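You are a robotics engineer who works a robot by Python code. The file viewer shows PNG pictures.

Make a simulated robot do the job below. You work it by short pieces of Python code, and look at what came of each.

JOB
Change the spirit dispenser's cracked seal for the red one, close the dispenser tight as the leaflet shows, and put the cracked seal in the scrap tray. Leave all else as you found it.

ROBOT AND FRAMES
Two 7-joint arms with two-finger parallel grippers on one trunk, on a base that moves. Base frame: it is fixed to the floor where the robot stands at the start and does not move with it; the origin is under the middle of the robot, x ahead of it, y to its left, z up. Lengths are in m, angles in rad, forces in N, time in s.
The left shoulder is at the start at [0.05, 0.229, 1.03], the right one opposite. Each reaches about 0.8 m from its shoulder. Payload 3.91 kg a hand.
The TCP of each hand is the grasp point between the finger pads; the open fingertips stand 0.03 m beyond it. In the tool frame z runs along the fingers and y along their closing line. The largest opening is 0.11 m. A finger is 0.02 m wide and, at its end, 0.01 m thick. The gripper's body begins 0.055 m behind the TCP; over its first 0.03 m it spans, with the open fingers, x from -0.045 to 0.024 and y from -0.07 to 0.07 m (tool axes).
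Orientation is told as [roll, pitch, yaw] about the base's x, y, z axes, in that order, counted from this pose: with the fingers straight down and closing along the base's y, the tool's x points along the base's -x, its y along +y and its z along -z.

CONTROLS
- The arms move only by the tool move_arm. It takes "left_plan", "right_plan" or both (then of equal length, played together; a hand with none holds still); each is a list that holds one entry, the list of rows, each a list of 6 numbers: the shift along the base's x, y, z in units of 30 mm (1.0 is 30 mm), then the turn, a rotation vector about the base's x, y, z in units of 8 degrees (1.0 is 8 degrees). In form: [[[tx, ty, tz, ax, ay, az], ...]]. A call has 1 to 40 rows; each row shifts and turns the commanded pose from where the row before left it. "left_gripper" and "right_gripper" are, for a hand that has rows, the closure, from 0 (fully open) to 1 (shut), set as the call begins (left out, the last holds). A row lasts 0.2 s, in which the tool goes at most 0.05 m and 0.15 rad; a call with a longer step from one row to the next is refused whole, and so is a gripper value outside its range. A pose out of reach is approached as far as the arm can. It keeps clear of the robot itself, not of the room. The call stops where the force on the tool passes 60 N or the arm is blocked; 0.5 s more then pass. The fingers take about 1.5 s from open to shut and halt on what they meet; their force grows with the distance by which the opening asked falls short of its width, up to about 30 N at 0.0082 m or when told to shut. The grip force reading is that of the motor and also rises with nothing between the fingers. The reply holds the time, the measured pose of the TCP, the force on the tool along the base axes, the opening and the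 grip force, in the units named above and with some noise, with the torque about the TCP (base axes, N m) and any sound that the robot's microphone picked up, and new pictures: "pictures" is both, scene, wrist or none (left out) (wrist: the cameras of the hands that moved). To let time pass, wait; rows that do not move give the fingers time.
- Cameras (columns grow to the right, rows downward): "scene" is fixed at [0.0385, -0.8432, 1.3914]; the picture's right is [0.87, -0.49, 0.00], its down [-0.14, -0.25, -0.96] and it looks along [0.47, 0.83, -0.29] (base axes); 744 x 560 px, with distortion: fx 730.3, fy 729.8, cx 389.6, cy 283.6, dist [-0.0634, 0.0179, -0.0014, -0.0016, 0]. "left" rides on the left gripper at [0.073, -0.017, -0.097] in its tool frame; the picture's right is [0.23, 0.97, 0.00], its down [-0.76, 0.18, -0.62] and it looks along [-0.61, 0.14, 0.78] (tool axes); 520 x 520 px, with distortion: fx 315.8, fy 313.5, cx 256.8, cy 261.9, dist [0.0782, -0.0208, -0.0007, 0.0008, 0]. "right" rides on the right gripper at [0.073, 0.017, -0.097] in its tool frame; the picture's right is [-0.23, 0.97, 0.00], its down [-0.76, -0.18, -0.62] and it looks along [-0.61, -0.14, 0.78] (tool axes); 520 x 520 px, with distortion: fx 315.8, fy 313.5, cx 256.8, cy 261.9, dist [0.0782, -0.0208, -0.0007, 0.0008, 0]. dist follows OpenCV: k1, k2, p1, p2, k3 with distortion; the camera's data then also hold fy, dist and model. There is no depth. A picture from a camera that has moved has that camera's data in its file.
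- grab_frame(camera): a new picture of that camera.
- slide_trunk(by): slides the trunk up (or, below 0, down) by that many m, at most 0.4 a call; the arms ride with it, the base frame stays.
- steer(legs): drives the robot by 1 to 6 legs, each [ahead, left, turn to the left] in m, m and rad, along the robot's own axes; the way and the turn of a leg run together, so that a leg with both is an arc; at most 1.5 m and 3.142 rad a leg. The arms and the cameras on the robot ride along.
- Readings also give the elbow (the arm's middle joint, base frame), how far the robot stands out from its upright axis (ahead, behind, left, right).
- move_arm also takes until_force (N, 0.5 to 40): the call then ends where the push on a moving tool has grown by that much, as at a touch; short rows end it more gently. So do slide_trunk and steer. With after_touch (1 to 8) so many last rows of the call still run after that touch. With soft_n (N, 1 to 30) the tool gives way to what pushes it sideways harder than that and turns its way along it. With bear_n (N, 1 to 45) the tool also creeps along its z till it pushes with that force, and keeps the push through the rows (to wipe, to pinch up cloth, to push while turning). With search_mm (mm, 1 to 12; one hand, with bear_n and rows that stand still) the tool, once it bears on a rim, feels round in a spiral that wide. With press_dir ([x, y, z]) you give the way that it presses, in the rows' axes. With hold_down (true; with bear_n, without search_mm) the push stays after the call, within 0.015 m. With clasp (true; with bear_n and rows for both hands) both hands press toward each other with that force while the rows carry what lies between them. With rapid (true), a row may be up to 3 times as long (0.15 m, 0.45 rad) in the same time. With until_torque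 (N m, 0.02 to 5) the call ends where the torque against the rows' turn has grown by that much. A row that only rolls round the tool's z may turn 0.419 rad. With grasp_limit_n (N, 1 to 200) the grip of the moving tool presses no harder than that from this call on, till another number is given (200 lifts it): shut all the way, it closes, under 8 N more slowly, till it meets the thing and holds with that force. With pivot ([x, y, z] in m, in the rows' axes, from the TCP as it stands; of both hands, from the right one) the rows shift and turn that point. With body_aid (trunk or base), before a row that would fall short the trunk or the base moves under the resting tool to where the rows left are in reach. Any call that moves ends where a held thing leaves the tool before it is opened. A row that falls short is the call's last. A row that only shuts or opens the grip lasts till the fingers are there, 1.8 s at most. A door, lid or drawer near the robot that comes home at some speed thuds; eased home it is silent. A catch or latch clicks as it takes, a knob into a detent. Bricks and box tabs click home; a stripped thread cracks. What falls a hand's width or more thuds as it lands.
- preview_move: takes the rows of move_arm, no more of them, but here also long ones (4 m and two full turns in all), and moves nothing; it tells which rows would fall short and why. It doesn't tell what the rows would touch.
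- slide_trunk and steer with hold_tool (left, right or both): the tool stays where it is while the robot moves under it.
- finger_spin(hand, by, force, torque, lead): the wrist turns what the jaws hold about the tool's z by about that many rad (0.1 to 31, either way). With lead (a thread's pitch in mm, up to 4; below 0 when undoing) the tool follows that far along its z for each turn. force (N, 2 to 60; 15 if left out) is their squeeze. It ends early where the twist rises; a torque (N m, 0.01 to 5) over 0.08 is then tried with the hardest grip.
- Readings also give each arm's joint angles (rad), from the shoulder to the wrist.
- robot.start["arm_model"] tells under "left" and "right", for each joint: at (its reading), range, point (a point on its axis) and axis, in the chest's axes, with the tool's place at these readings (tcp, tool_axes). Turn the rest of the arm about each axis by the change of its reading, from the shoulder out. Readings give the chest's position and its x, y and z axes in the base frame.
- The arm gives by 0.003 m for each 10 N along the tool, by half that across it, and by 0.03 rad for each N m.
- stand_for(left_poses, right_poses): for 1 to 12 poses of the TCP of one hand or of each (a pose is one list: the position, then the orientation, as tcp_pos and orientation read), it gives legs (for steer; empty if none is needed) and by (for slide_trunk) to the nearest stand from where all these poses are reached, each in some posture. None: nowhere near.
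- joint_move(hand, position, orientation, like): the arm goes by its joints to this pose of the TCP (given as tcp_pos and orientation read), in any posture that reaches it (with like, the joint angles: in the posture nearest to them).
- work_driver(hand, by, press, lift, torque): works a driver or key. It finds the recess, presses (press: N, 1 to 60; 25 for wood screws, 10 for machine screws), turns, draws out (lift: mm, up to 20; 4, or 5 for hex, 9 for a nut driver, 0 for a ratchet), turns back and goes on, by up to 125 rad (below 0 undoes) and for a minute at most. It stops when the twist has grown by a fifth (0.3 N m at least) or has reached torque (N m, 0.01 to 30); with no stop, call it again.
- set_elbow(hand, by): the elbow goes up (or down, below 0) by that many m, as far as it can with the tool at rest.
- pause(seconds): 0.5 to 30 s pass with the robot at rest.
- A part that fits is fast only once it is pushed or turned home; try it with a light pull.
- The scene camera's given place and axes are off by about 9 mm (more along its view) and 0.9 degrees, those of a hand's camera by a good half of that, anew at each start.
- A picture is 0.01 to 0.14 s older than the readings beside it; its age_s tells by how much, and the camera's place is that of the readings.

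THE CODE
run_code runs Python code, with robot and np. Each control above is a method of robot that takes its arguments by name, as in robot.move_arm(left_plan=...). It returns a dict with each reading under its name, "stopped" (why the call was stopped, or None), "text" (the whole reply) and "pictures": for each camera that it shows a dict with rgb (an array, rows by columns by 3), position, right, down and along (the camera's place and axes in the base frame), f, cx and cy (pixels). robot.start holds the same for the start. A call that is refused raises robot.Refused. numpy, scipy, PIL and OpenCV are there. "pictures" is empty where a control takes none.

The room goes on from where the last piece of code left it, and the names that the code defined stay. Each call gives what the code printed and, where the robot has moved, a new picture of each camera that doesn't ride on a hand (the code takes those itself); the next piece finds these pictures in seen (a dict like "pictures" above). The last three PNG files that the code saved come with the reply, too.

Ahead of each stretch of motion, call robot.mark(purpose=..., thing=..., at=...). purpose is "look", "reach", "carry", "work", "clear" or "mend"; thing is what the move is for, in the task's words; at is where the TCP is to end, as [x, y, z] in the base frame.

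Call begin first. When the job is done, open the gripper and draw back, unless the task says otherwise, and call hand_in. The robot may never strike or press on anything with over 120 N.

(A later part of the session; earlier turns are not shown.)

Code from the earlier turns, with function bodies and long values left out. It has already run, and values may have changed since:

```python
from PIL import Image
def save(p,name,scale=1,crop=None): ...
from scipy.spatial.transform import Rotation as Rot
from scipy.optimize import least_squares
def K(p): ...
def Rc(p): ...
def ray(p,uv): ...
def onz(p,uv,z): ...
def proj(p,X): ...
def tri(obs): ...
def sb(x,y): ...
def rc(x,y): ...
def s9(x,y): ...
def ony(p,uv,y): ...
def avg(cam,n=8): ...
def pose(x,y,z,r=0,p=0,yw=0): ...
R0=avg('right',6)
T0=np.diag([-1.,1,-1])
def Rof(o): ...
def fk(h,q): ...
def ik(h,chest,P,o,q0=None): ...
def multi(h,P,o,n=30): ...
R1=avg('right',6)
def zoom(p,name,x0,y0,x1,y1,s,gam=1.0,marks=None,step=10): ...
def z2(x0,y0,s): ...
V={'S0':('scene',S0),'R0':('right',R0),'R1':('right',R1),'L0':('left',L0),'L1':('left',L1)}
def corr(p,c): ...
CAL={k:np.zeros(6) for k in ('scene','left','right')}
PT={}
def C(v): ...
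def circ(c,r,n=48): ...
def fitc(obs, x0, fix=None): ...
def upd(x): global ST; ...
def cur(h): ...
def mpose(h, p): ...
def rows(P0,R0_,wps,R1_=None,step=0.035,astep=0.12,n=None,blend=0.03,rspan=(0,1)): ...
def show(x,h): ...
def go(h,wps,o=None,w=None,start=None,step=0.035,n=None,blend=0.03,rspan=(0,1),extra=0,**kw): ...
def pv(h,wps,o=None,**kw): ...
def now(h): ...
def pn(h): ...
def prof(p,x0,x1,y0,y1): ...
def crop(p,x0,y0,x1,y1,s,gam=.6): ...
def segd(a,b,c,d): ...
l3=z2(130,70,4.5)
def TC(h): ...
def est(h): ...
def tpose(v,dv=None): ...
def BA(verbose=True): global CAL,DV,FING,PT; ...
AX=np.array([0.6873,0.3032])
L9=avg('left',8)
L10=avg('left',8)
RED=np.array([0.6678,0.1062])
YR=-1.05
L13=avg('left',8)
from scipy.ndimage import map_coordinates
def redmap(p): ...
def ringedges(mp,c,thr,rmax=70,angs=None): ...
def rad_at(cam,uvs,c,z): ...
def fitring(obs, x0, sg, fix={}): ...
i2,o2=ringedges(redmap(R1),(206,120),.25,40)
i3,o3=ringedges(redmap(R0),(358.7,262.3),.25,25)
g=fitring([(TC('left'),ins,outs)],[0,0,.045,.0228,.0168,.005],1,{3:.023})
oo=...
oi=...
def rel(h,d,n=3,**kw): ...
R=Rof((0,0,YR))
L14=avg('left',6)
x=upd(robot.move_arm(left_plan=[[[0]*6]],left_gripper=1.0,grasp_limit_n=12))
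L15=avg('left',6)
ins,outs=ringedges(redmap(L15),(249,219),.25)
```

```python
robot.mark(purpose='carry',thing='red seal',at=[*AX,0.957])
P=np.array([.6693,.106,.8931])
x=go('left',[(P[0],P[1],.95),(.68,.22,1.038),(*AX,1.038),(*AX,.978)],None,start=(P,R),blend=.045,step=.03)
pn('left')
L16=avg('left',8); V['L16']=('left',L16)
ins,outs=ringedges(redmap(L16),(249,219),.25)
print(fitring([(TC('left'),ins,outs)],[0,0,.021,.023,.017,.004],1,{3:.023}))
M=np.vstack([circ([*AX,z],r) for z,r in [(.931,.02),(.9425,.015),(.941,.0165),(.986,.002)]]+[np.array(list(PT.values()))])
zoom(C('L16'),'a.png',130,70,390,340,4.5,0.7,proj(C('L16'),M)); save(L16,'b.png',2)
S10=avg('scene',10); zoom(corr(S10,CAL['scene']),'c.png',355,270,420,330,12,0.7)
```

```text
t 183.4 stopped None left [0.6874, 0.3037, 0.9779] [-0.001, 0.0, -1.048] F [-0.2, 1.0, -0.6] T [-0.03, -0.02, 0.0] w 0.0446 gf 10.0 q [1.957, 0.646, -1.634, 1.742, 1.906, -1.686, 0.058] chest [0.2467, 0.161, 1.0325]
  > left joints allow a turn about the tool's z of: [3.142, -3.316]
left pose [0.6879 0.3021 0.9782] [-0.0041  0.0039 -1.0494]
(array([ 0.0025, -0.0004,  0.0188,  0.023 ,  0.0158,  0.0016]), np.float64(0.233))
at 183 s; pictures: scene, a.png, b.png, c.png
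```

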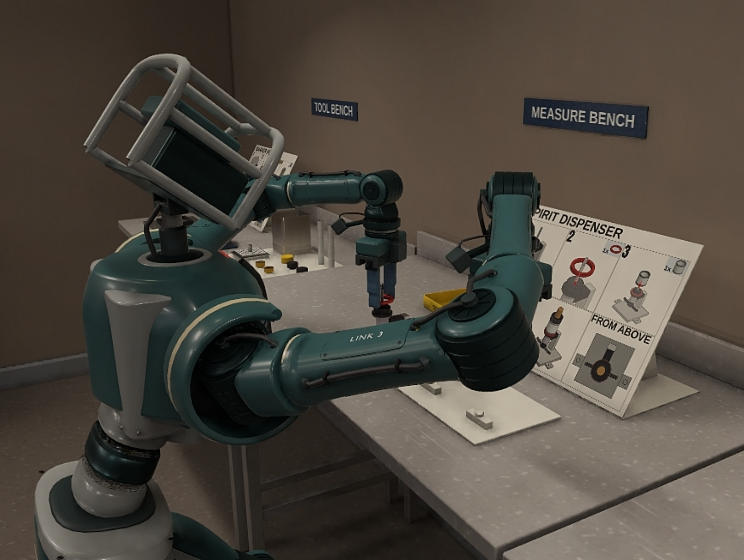

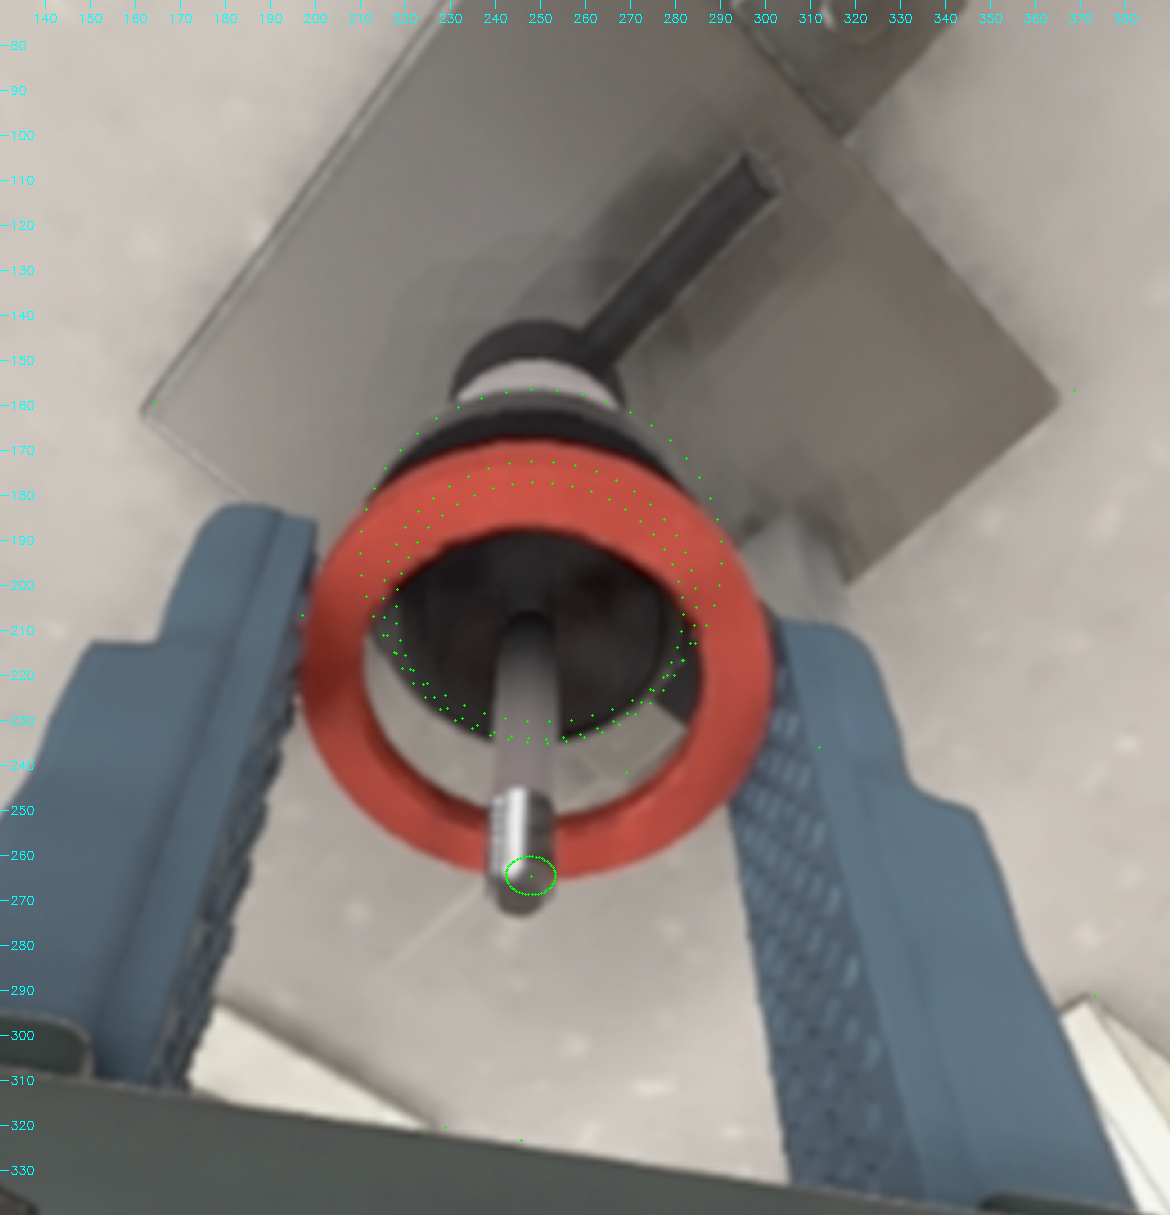

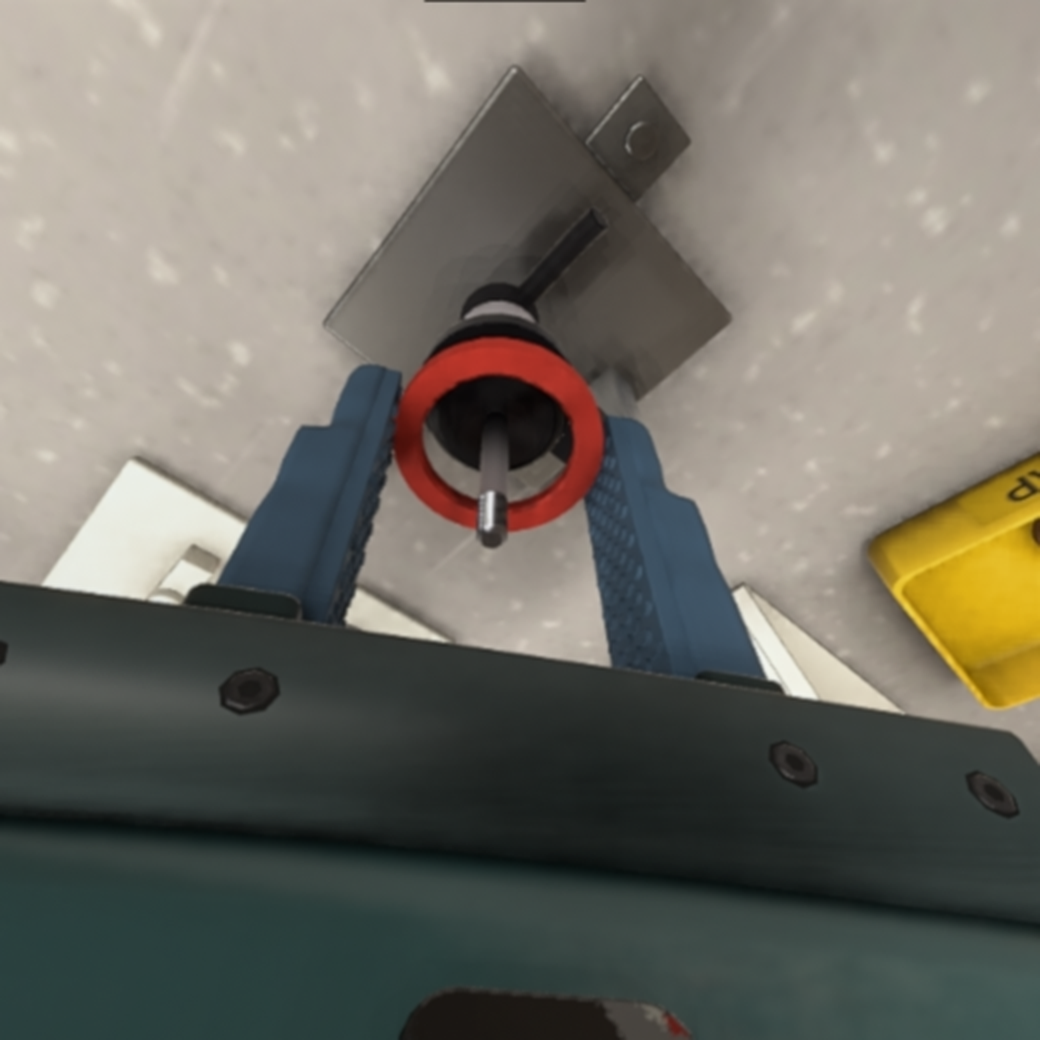

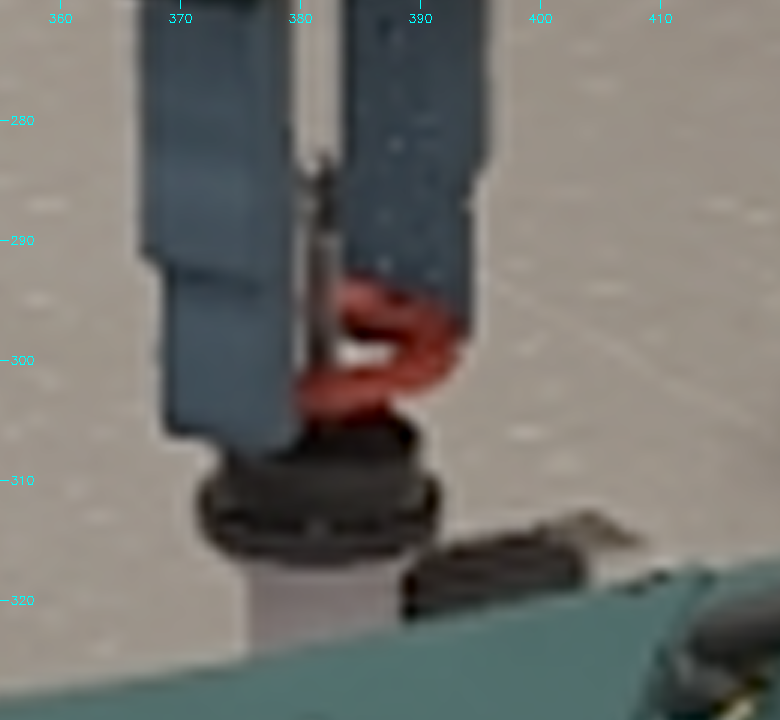

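```python
def resect(v,pts,h='left'):
    p=V[v][1]
    def f(d): return np.r_[(proj(corr(p,CAL[h]+d),[PT[n] for n in pts])-np.array(list(pts.values()))).ravel()/.4,d/np.r_[[.0015]*3,[.003]*3]]
    s=least_squares(f,np.zeros(6),x_scale=1e-3); DV[v]=s.x; print('res',(s.fun[:-6]*.4).round(1)); P,R=tpose(v); print(v,P,Rot.from_matrix(R@T0).as_euler('xyz')); return P,R
def hb(x,y): return (x/2-.25,y/2-.25)
P,R=resect('L16',{'rod':l3(520,897),'plFR':l3(141,410),'plBL':l3(1061,402),'plFL':hb(516,66),'scrL':hb(641,140),'matFL':hb(133,459),'leafL':hb(733,590)})
print('axis in tool at z .942',R.T@(np.r_[AX,.942]-P),'rod',R.T@(PT['rod']-P))
def edges2(p,c):
    im=p['rgb'].astype(float); mp=im[...,0]-im[...,1]; outs=[];ins=[]
    for a in np.linspace(0,2*np.pi,72,endpoint=False):
        t=np.arange(20,66,.1); u=c[0]+t*np.cos(a); v=c[1]+t*np.sin(a); y=map_coordinates(mp,[v,u],order=1)
        if y.max()<50: continue
        m=np.where(y>40)[0]; i,j=m[0],m[-1]
        if i<25 or j>len(t)-30 or j-i<70: continue
        hi=y[i+20]; lo=y[i-22]; i2=i-22+np.argmax(y[i-22:]>(hi+lo)/2)
        hi=y[j-20]; lo=y[j+22]; j2=j+22-np.argmax(y[:j+23][::-1]>(hi+lo)/2)
        ins.append((u[i2],v[i2])); outs.append((u[j2],v[j2]))
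    return np.array(ins),np.array(outs)
def fittilt(cam,ins,outs,x0,fix):
    def f(x):
        Rr=Rot.from_rotvec([x[6],x[7],0]).as_matrix(); r=[]
        def rad(uvs,z):
            o_=[]
            for uv in uvs:
                o,d=ray(cam,uv); o=Rr.T@(o-x[:3]); d=Rr.T@d; X=o+d*(z-o[2])/d[2]; o_.append(np.hypot(X[0],X[1]))
            return np.array(o_)
        r.append((np.minimum(rad(outs,0),rad(outs,x[5]))-x[3])*1e3); r.append((np.maximum(rad(ins,0),rad(ins,x[5]))-x[4])*1e3)
        r.append([(x[i]-v)*1e5 for i,v in fix.items()]); return np.concatenate(r)
    s=least_squares(f,x0,x_scale=[1e-3]*6+[.05]*2,loss='soft_l1',f_scale=.15); return s.x,np.median(np.abs(s.fun)).round(3)
for p in (L14,L15,L16):
    i_,o_=edges2(p,(249,218)); print(len(i_),fittilt(TC('left'),i_,o_,[0,0,.021,.023,.017,.004,0,0],{3:.023,6:0}))
Image.fromarray(np.hstack([crop(p,185,160,315,280,4.5,.8) for p in (L10,L15,L16)])).save('a.png')
```

```text
res [-0.5 -0.4  0.7  0.5 -0.5  0.6  0.2  0.3  0.   1.4 -2.3 -1.2  3.6 -2.2]
L16 [0.6874 0.3043 0.9782] [ 0.0004  0.0039 -1.0438]
axis in tool at z .942 [-0.0011 -0.0006  0.0362] rod [-0.0009 -0.0006 -0.0079]
72 (array([ 0.0004, -0.0009,  0.0225,  0.023 ,  0.017 ,  0.004 ,  0.    ,
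       -0.0172]), np.float64(0.066))
72 (array([ 0.0003,  0.    ,  0.0222,  0.023 ,  0.0172,  0.0042, -0.    ,
       -0.043 ]), np.float64(0.103))
68 (array([ 0.0011, -0.0001,  0.0212,  0.023 ,  0.0167,  0.0031, -0.    ,
       -0.0573]), np.float64(0.155))
at 183 s; pictures: a.png
```

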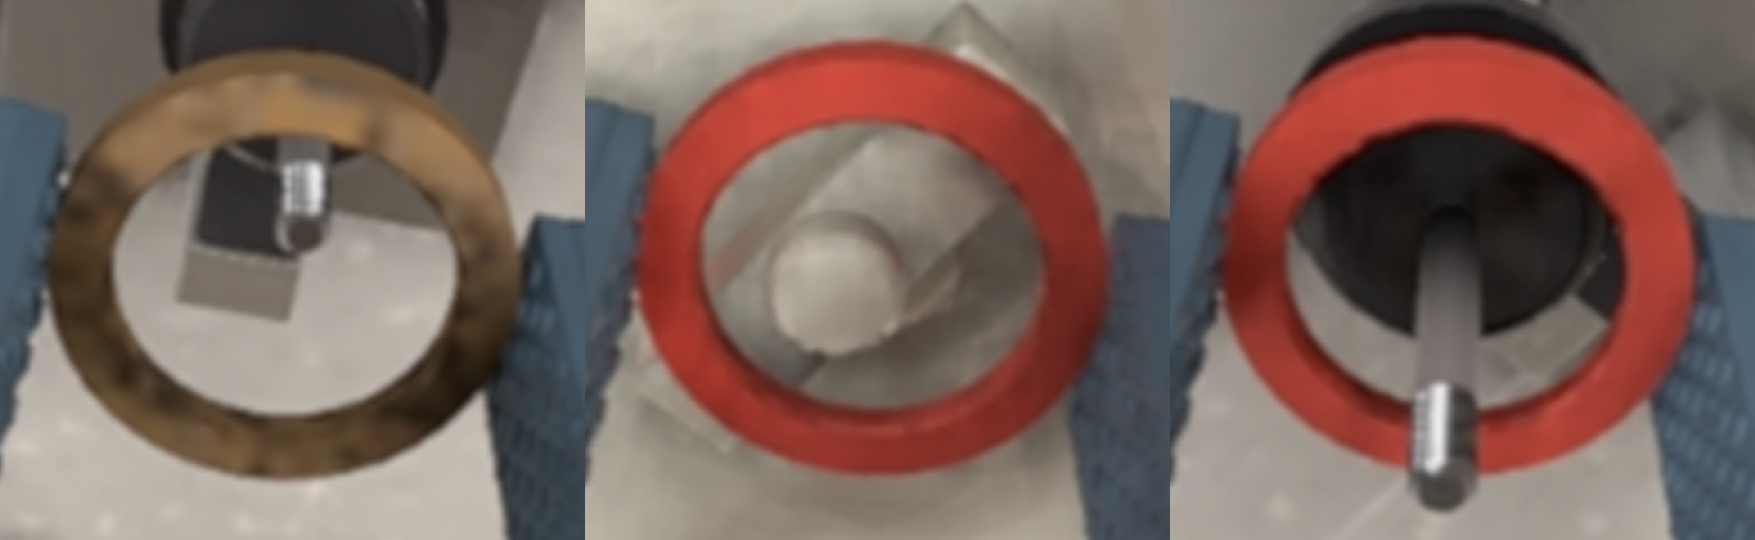

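```python
P,R=resect('L16',{'rod':l3(520,897),'plFR':l3(141,410),'plBL':l3(1061,402),'plFL':hb(516,66),'scrL':hb(641,140)})
a=R.T@(np.r_[AX,.942]-P); print(a)
d=R@np.array([a[0]-.0003,a[1],0]); d[2]=-.0065
x=rel('left',d,n=2)
L17=avg('left',8); V['L17']=('left',L17)
zoom(C('L17'),'a.png',130,20,390,300,4.5,0.6)
```

```text
res [-0.3 -0.2  0.5  0.6  0.  -0.  -0.1 -0.6  0.1  0.4]
L16 [0.6876 0.3039 0.9775] [ 0.0012  0.0043 -1.0469]
[-0.0006 -0.0006  0.0355]
t 184.1 stopped None left [0.6879, 0.3025, 0.9725] [-0.001, 0.002, -1.048] F [0.2, 0.1, -0.8] T [0.0, 0.01, -0.03] w 0.0446 gf 10.9 q [1.944, 0.648, -1.639, 1.752, 1.895, -1.676, 0.065] chest [0.2467, 0.161, 1.0325]
  > left joints allow a turn about the tool's z of: [3.142, -3.316]
at 184 s; pictures: scene, a.png
```

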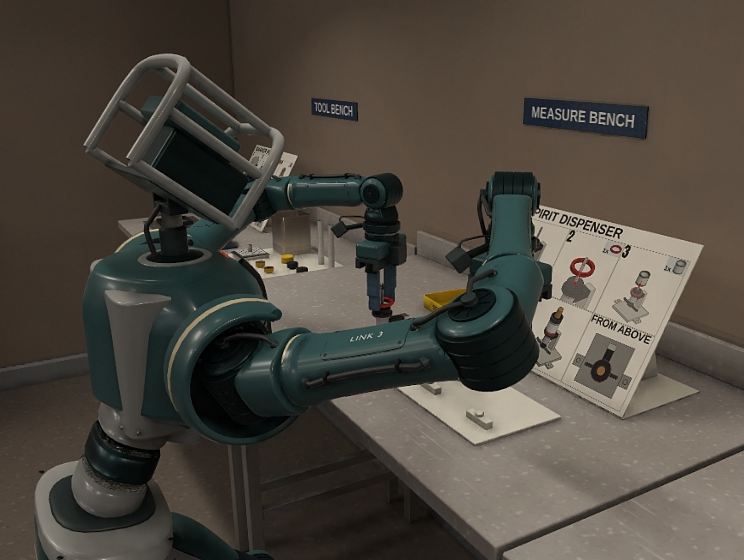

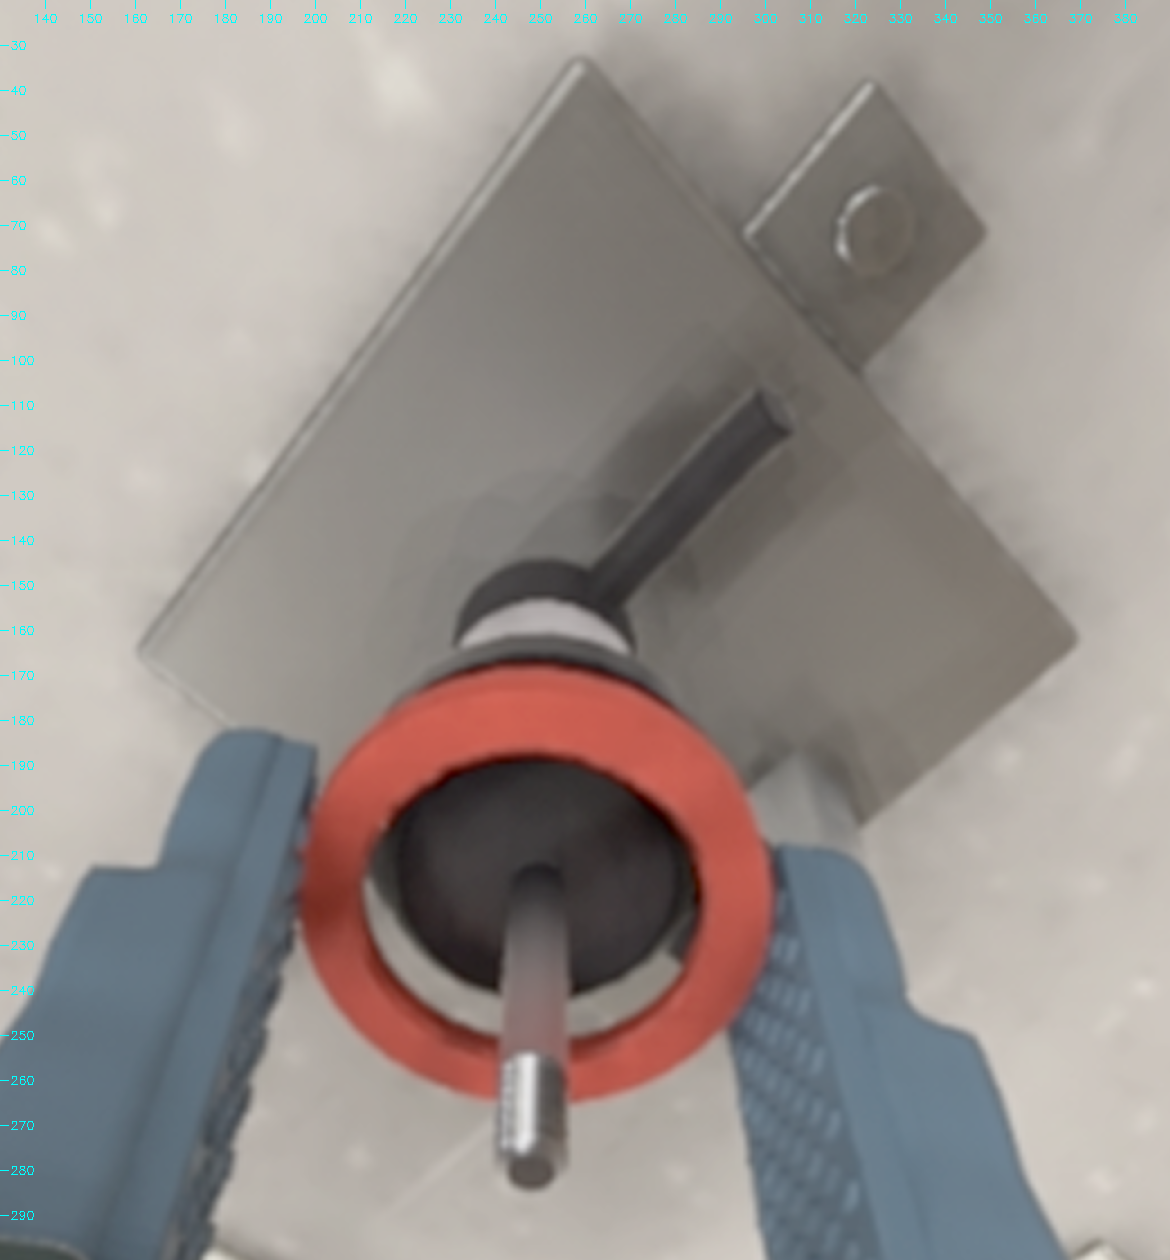

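```python
l17=z2(130,20,4.5)
P,R=resect('L17',{'rod':l17(531,1172),'plFR':l17(138,652),'plBL':l17(1078,638),'plFL':l17(581,60),'scrL':l17(875,231)})
a=R.T@(np.r_[AX,.942]-P); print(a)
if np.hypot(a[0]-.0003,a[1])<.0011:
    x=upd(robot.move_arm(left_plan=[[[0,0,-.002/.03,0,0,0]]*10],until_force=4)); show(x,'left')
    pn('left')
    L18=avg('left',8); V['L18']=('left',L18)
    Image.fromarray(np.hstack([crop(p,175,140,325,330,5,.7) for p in (L9,L18)])).save('a.png')
    S11=avg('scene',10); zoom(corr(S11,CAL['scene']),'c.png',355,270,420,330,12,0.7)
```

```text
res [-0.1 -0.1  0.6  0.3  0.3  0.5  0.2 -0.7 -0.7  0.1]
L17 [0.6869 0.3032 0.9713] [ 0.0016  0.0042 -1.0492]
[-0.0003  0.0004  0.0293]
t 186.8 stopped stopped in row 10 (left hand): the force on the tool changed by as much as was asked; the commanded pose now lies on the row's line, as far along as the tool got left [0.6868, 0.303, 0.9568] [-0.003, 0.002, -1.048] F [-0.2, 0.5, -0.9] T [-0.01, 0.01, 0.01] w 0.0445 gf 11.3 q [1.915, 0.653, -1.646, 1.77, 1.869, -1.651, 0.072] chest [0.2467, 0.161, 1.0324]
  > left joints allow a turn about the tool's z of: [3.142, -3.316]
  > stopped in row 10 (left hand): the force on the tool changed by as much as was asked; the commanded pose now lies on the row's line, as far along as the tool got
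left pose [0.6882 0.3011 0.9562] [-0.0051  0.0034 -1.0492]
at 187 s; pictures: scene, a.png, c.png
```

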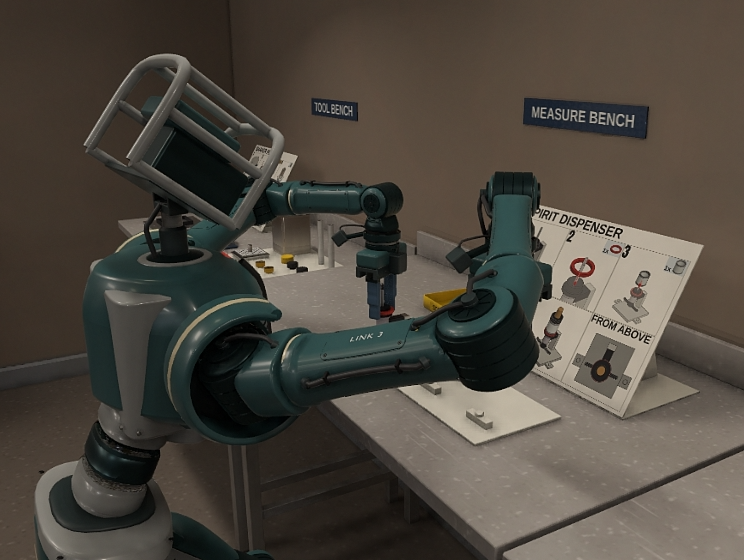

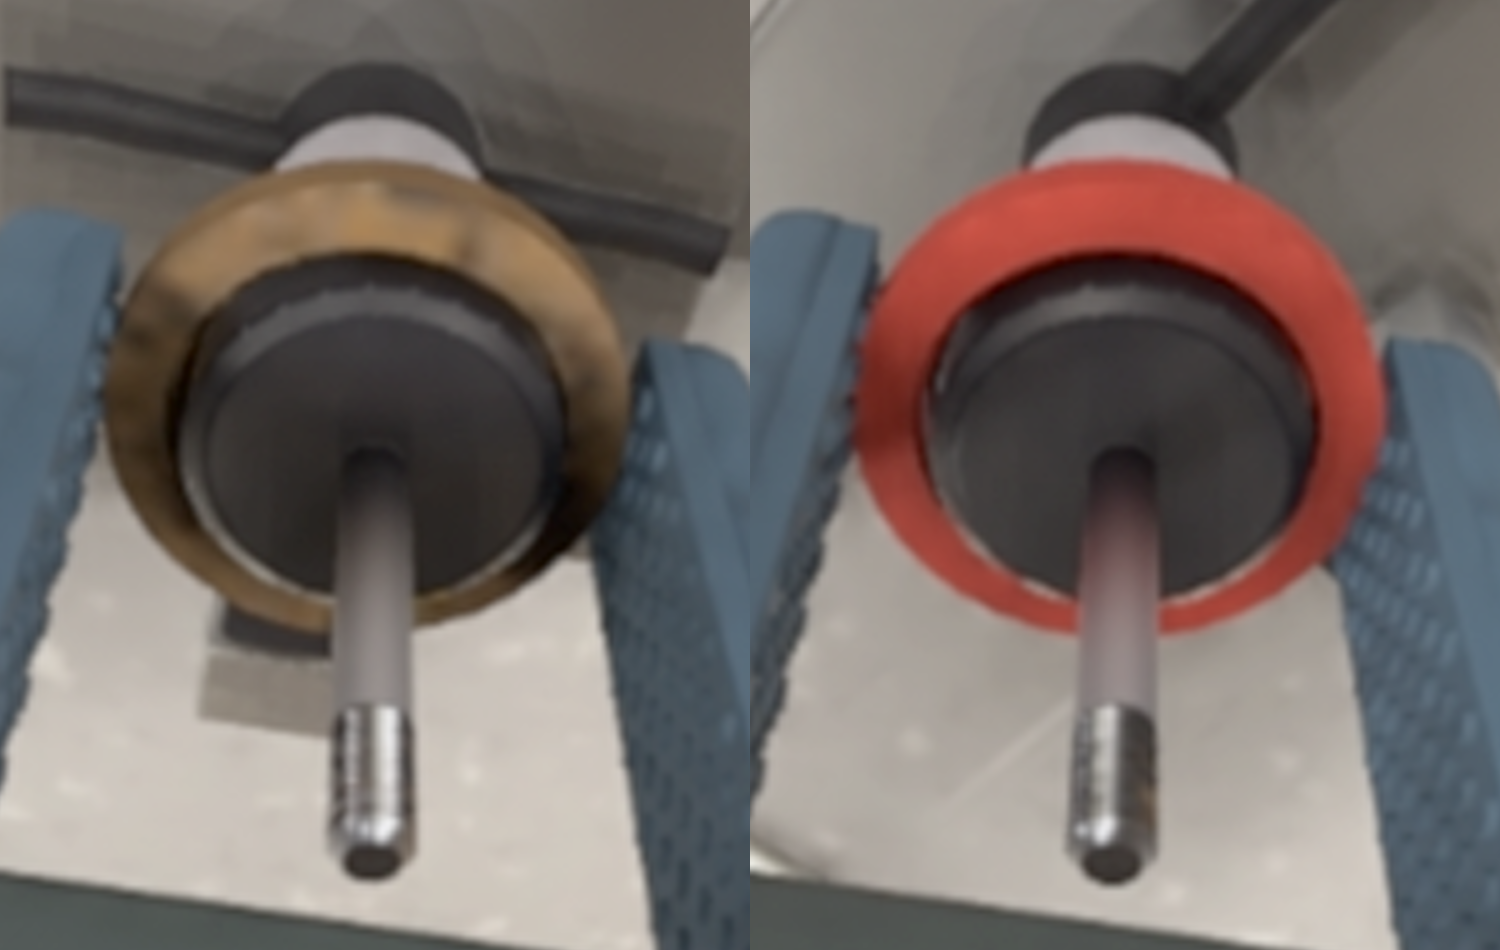

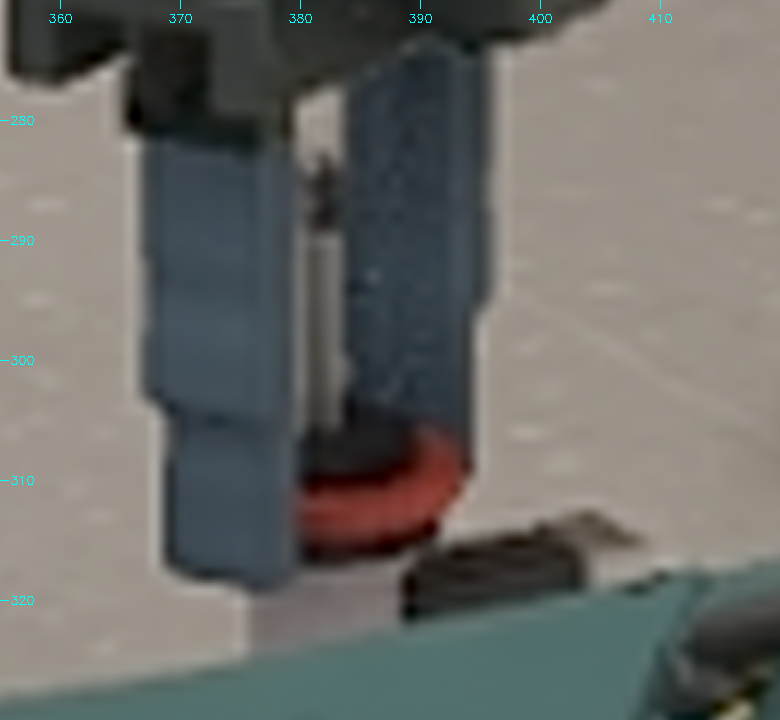

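```python
robot.mark(purpose='clear',thing='red seal',at=[*AX,1.025])
x=upd(robot.move_arm(left_plan=[[[0]*6]*2+[[0,0,.4,0,0,0],[0,0,.8,0,0,0],[0,0,1.0,0,0,0]]],left_gripper=1-.062/.11)); show(x,'left')
L19=avg('left',6); V['L19']=('left',L19); S12=avg('scene',8)
zoom(L19,'a.png',150,60,370,260,4.5,0.7); zoom(corr(S12,CAL['scene']),'b.png',355,270,420,330,12,0.7)
gl7=[hb(*u) for u in [(432,390),(455,340),(512,316),(568,337),(591,388),(568,440),(510,462),(455,440)]]
g=fitc([(C('L7'),gl7)],[.745,.108,.892,.0206],fix={3:.0206}); print(g)
```

```text
t 188.7 stopped None left [0.6871, 0.3019, 1.0226] [-0.006, 0.004, -1.05] F [-0.3, 0.0, 0.0] T [-0.02, -0.01, 0.03] w 0.0621 gf 0.0 q [2.002, 0.614, -1.567, 1.665, 1.957, -1.785, 0.045] chest [0.2467, 0.1611, 1.0325]
  > left joints allow a turn about the tool's z of: [2.967, -3.316]
(array([0.747 , 0.1107, 0.8915, 0.0206]), np.float64(0.24))
at 189 s; pictures: scene, a.png, b.png
```

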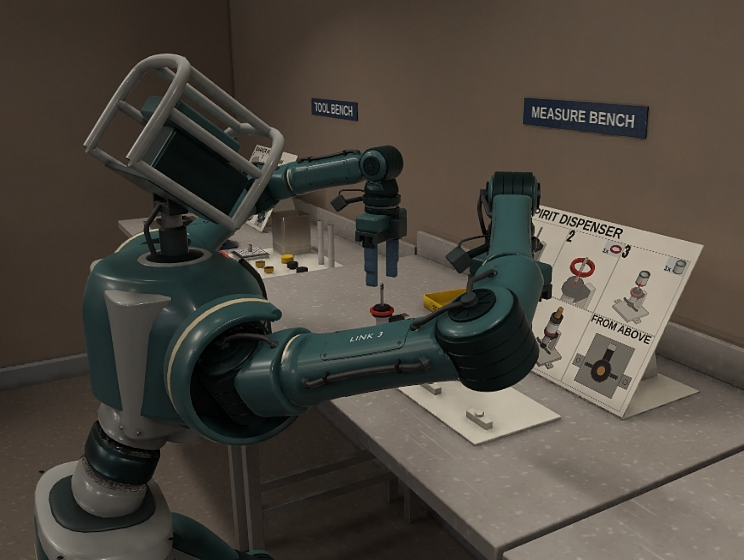

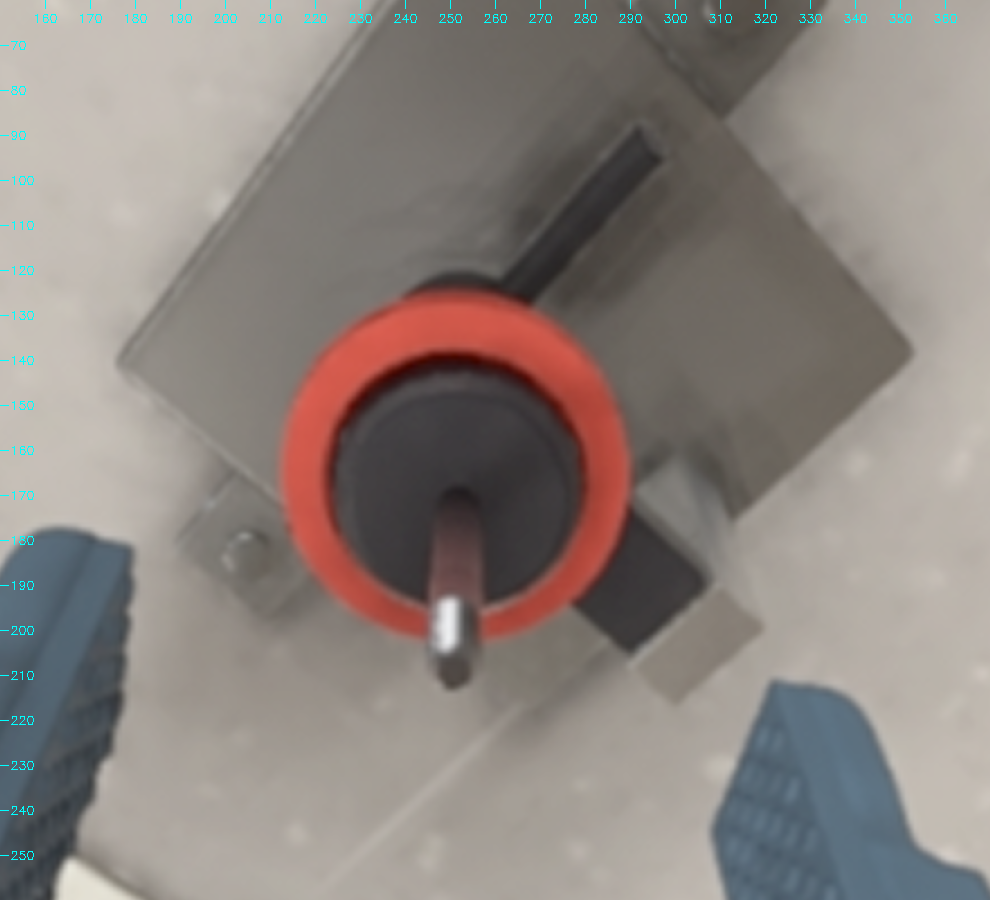

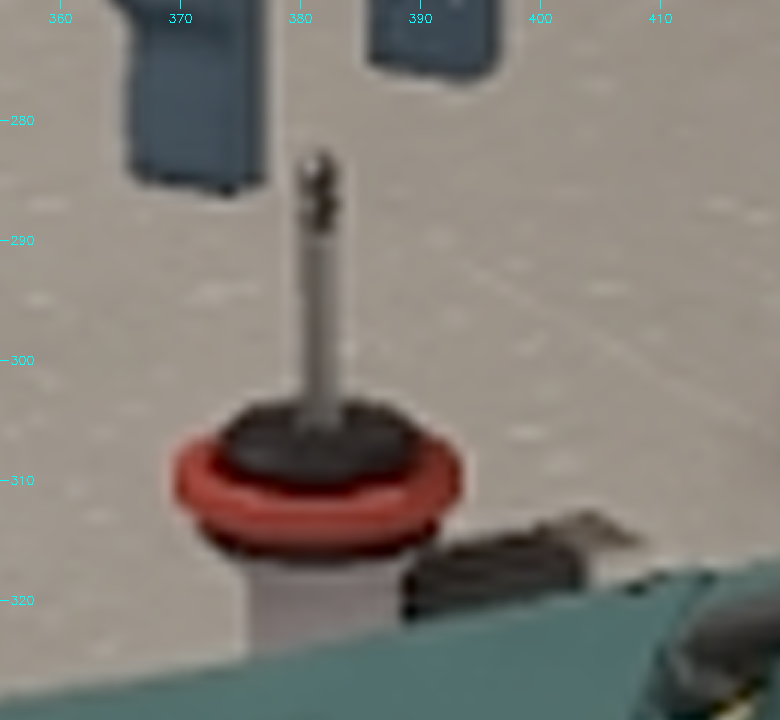

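```python
G=np.array([0.746,0.1095,0.8985])
robot.mark(purpose='reach',thing="dispenser's glass",at=G.tolist())
P,R=est('left')
x=go('left',[(.692,.285,1.04),(.725,.19,1.03),(G[0],G[1],.955),G],None,start=(P,R),blend=.05)
pn('left')
L20=avg('left',8); V['L20']=('left',L20)
zoom(L20,'a.png',130,70,390,340,4.5,0.8,proj(TC('left'),circ([0,0,.0055],.0206)))
```

```text
t 191.3 stopped None left [0.7456, 0.1077, 0.8996] [-0.002, 0.0, -1.049] F [0.5, 0.2, 0.4] T [0.01, -0.01, 0.04] w 0.0621 gf 0.1 q [1.777, 0.003, -1.691, 1.147, 1.81, -1.548, 0.082] chest [0.2465, 0.1627, 1.0312]
  > left joints allow a turn about the tool's z of: [2.967, -2.967]
left pose [0.7451 0.1077 0.8981] [-0.0041  0.002  -1.0491]
at 191 s; pictures: scene, a.png
```

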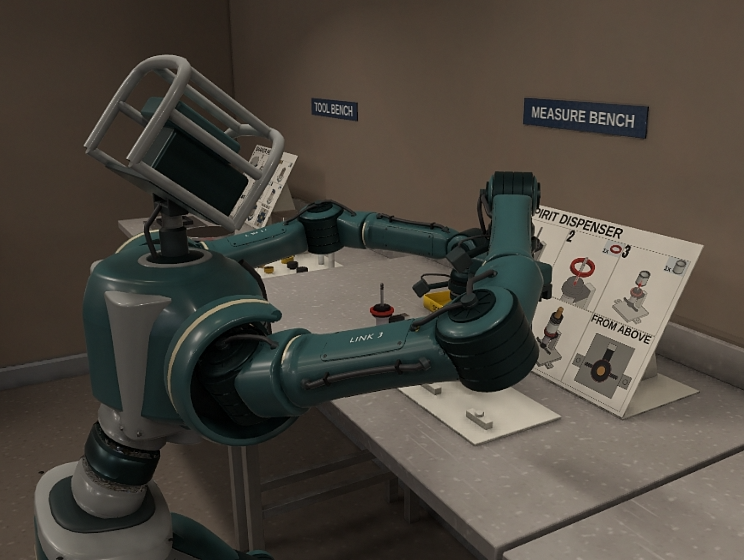

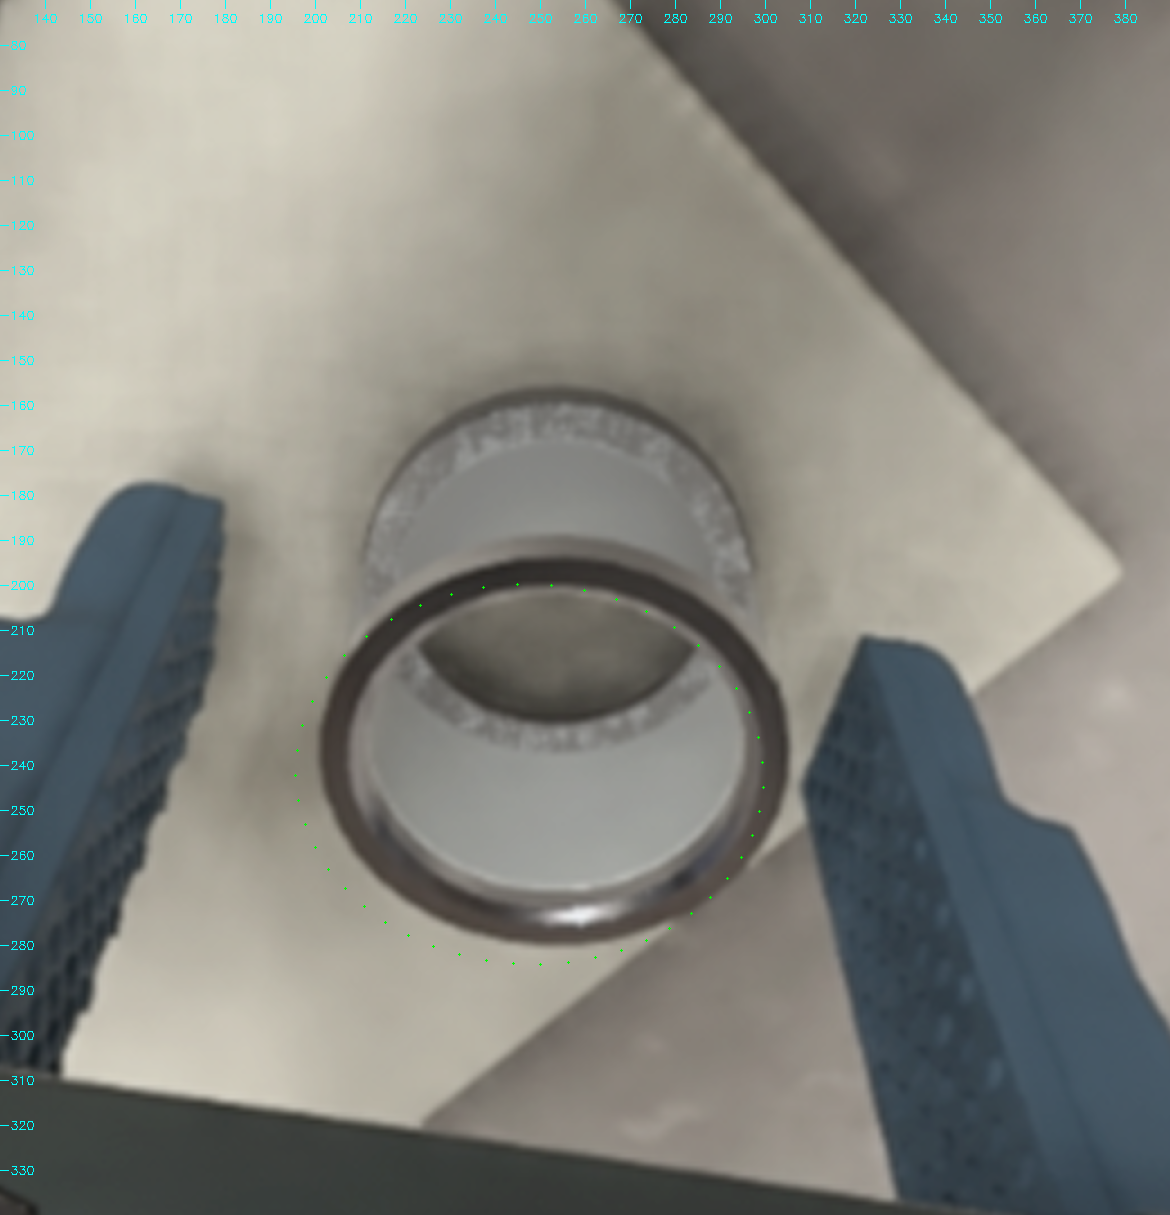

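```python
gl=[l3(*u) for u in [(320,752),(348,665),(430,588),(555,556),(675,586),(760,662),(789,755),(760,845),(675,918),(555,945),(435,917),(348,840)]]
g=fitc([(TC('left'),gl)],[0,0,.006,.0206],fix={3:.0206}); print(g)
R=Rof((0,0,YR)); d=R@np.array([g[0][0],g[0][1],0])*.85
x=rel('left',d,n=2,extra=4,left_gripper=1.0,grasp_limit_n=14)
pn('left')
L21=avg('left',8); V['L21']=('left',L21)
zoom(L21,'a.png',130,70,390,340,4.5,0.8,proj(TC('left'),circ([0,0,.0055],.0206)))
```

```text
(array([0.0022, 0.0018, 0.0065, 0.0206]), np.float64(0.25))
t 193.0 stopped None left [0.7472, 0.1113, 0.8984] [-0.002, 0.0, -1.049] F [-0.1, 0.0, 0.9] T [0.0, -0.01, -0.03] w 0.0412 gf 11.5 q [1.775, 0.014, -1.693, 1.155, 1.806, -1.546, 0.079] chest [0.2464, 0.1627, 1.0312]
  > left_mean force: [0.06, 0.11, -0.03]
  > right_mean force: [-0.03, 0.04, -0.26]
  > left joints allow a turn about the tool's z of: [2.967, -2.967]
left pose [0.7472 0.1111 0.8973] [-0.0015  0.0021 -1.05  ]
at 193 s; pictures: scene, a.png
```

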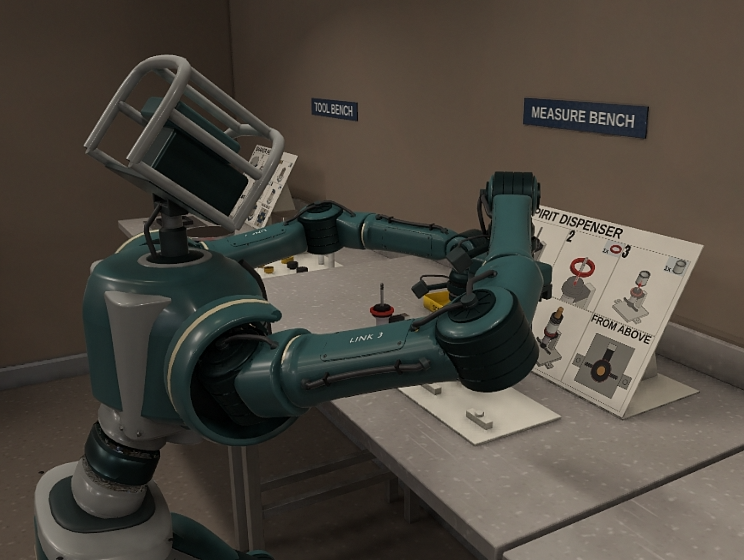

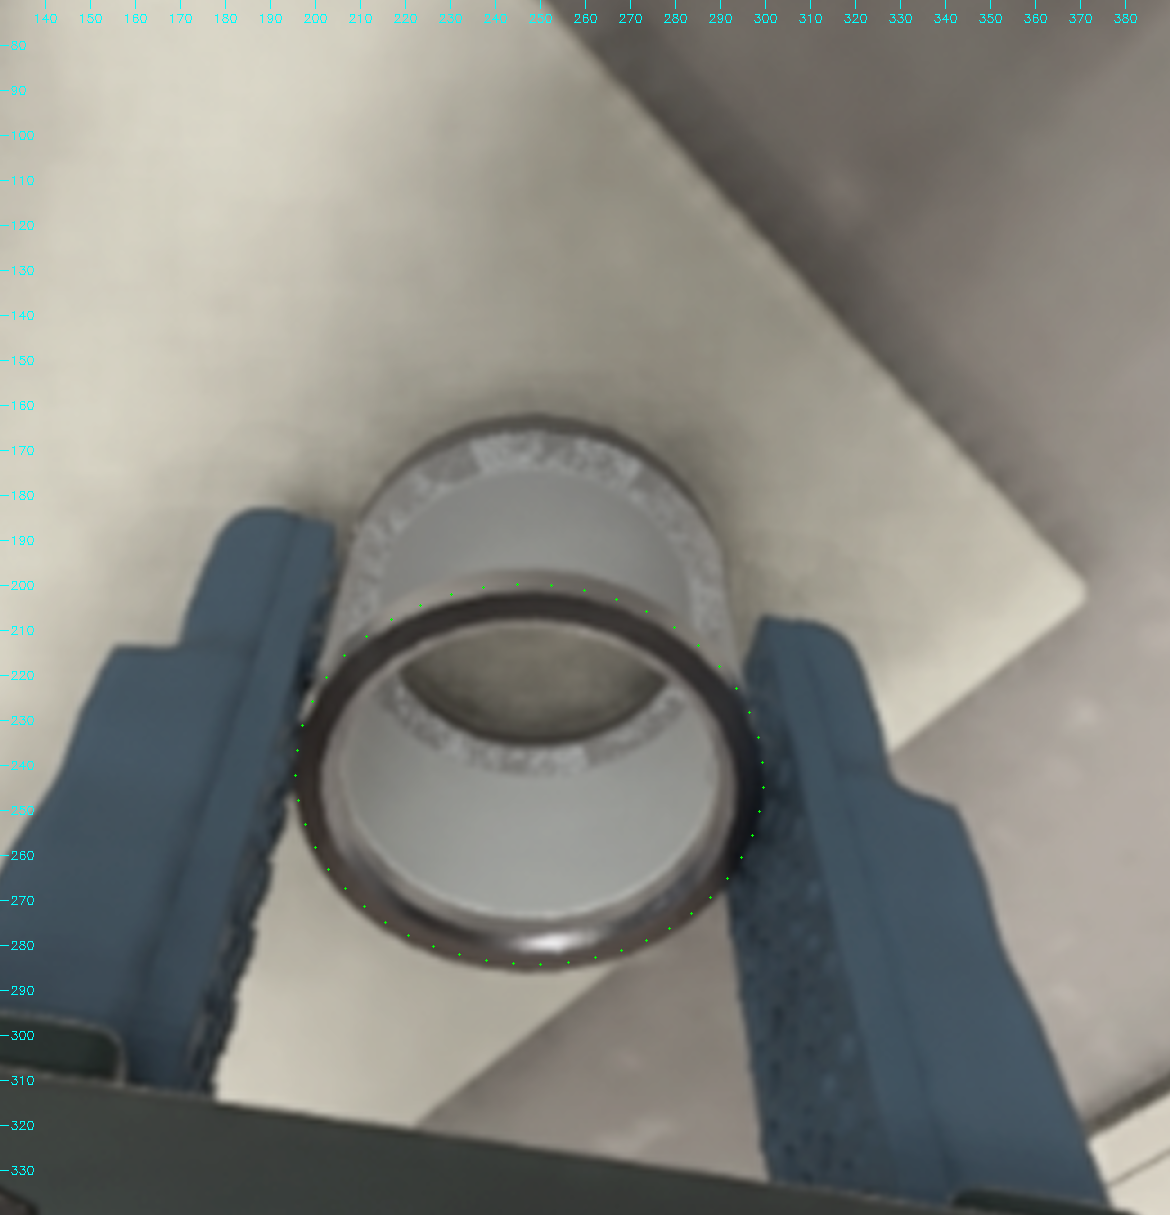

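```python
robot.mark(purpose='carry',thing="dispenser's glass",at=[*AX,0.9795])
P=np.array([.7472,.1112,.898])
x=go('left',[(P[0],P[1],.96),(.715,.21,1.052),(*AX,1.052),(*AX,.994)],None,start=(P,R),blend=.04,step=.03)
pn('left')
L22=avg('left',8); V['L22']=('left',L22)
zoom(C('L22'),'a.png',130,20,390,300,4.5,0.7)
S13=avg('scene',8); zoom(corr(S13,CAL['scene']),'c.png',355,265,420,330,12,0.7)
```

```text
t 196.4 stopped None left [0.6852, 0.3043, 0.9931] [-0.002, -0.001, -1.051] F [0.0, 0.0, -0.4] T [-0.02, 0.0, -0.02] w 0.041 gf 14.8 q [1.957, 0.644, -1.588, 1.73, 1.913, -1.733, 0.063] chest [0.2475, 0.1622, 1.032]
  > left joints allow a turn about the tool's z of: [3.142, -3.316]
left pose [0.685  0.305  0.9931] [-0.0017  0.0021 -1.0504]
at 196 s; pictures: scene, a.png, c.png
```

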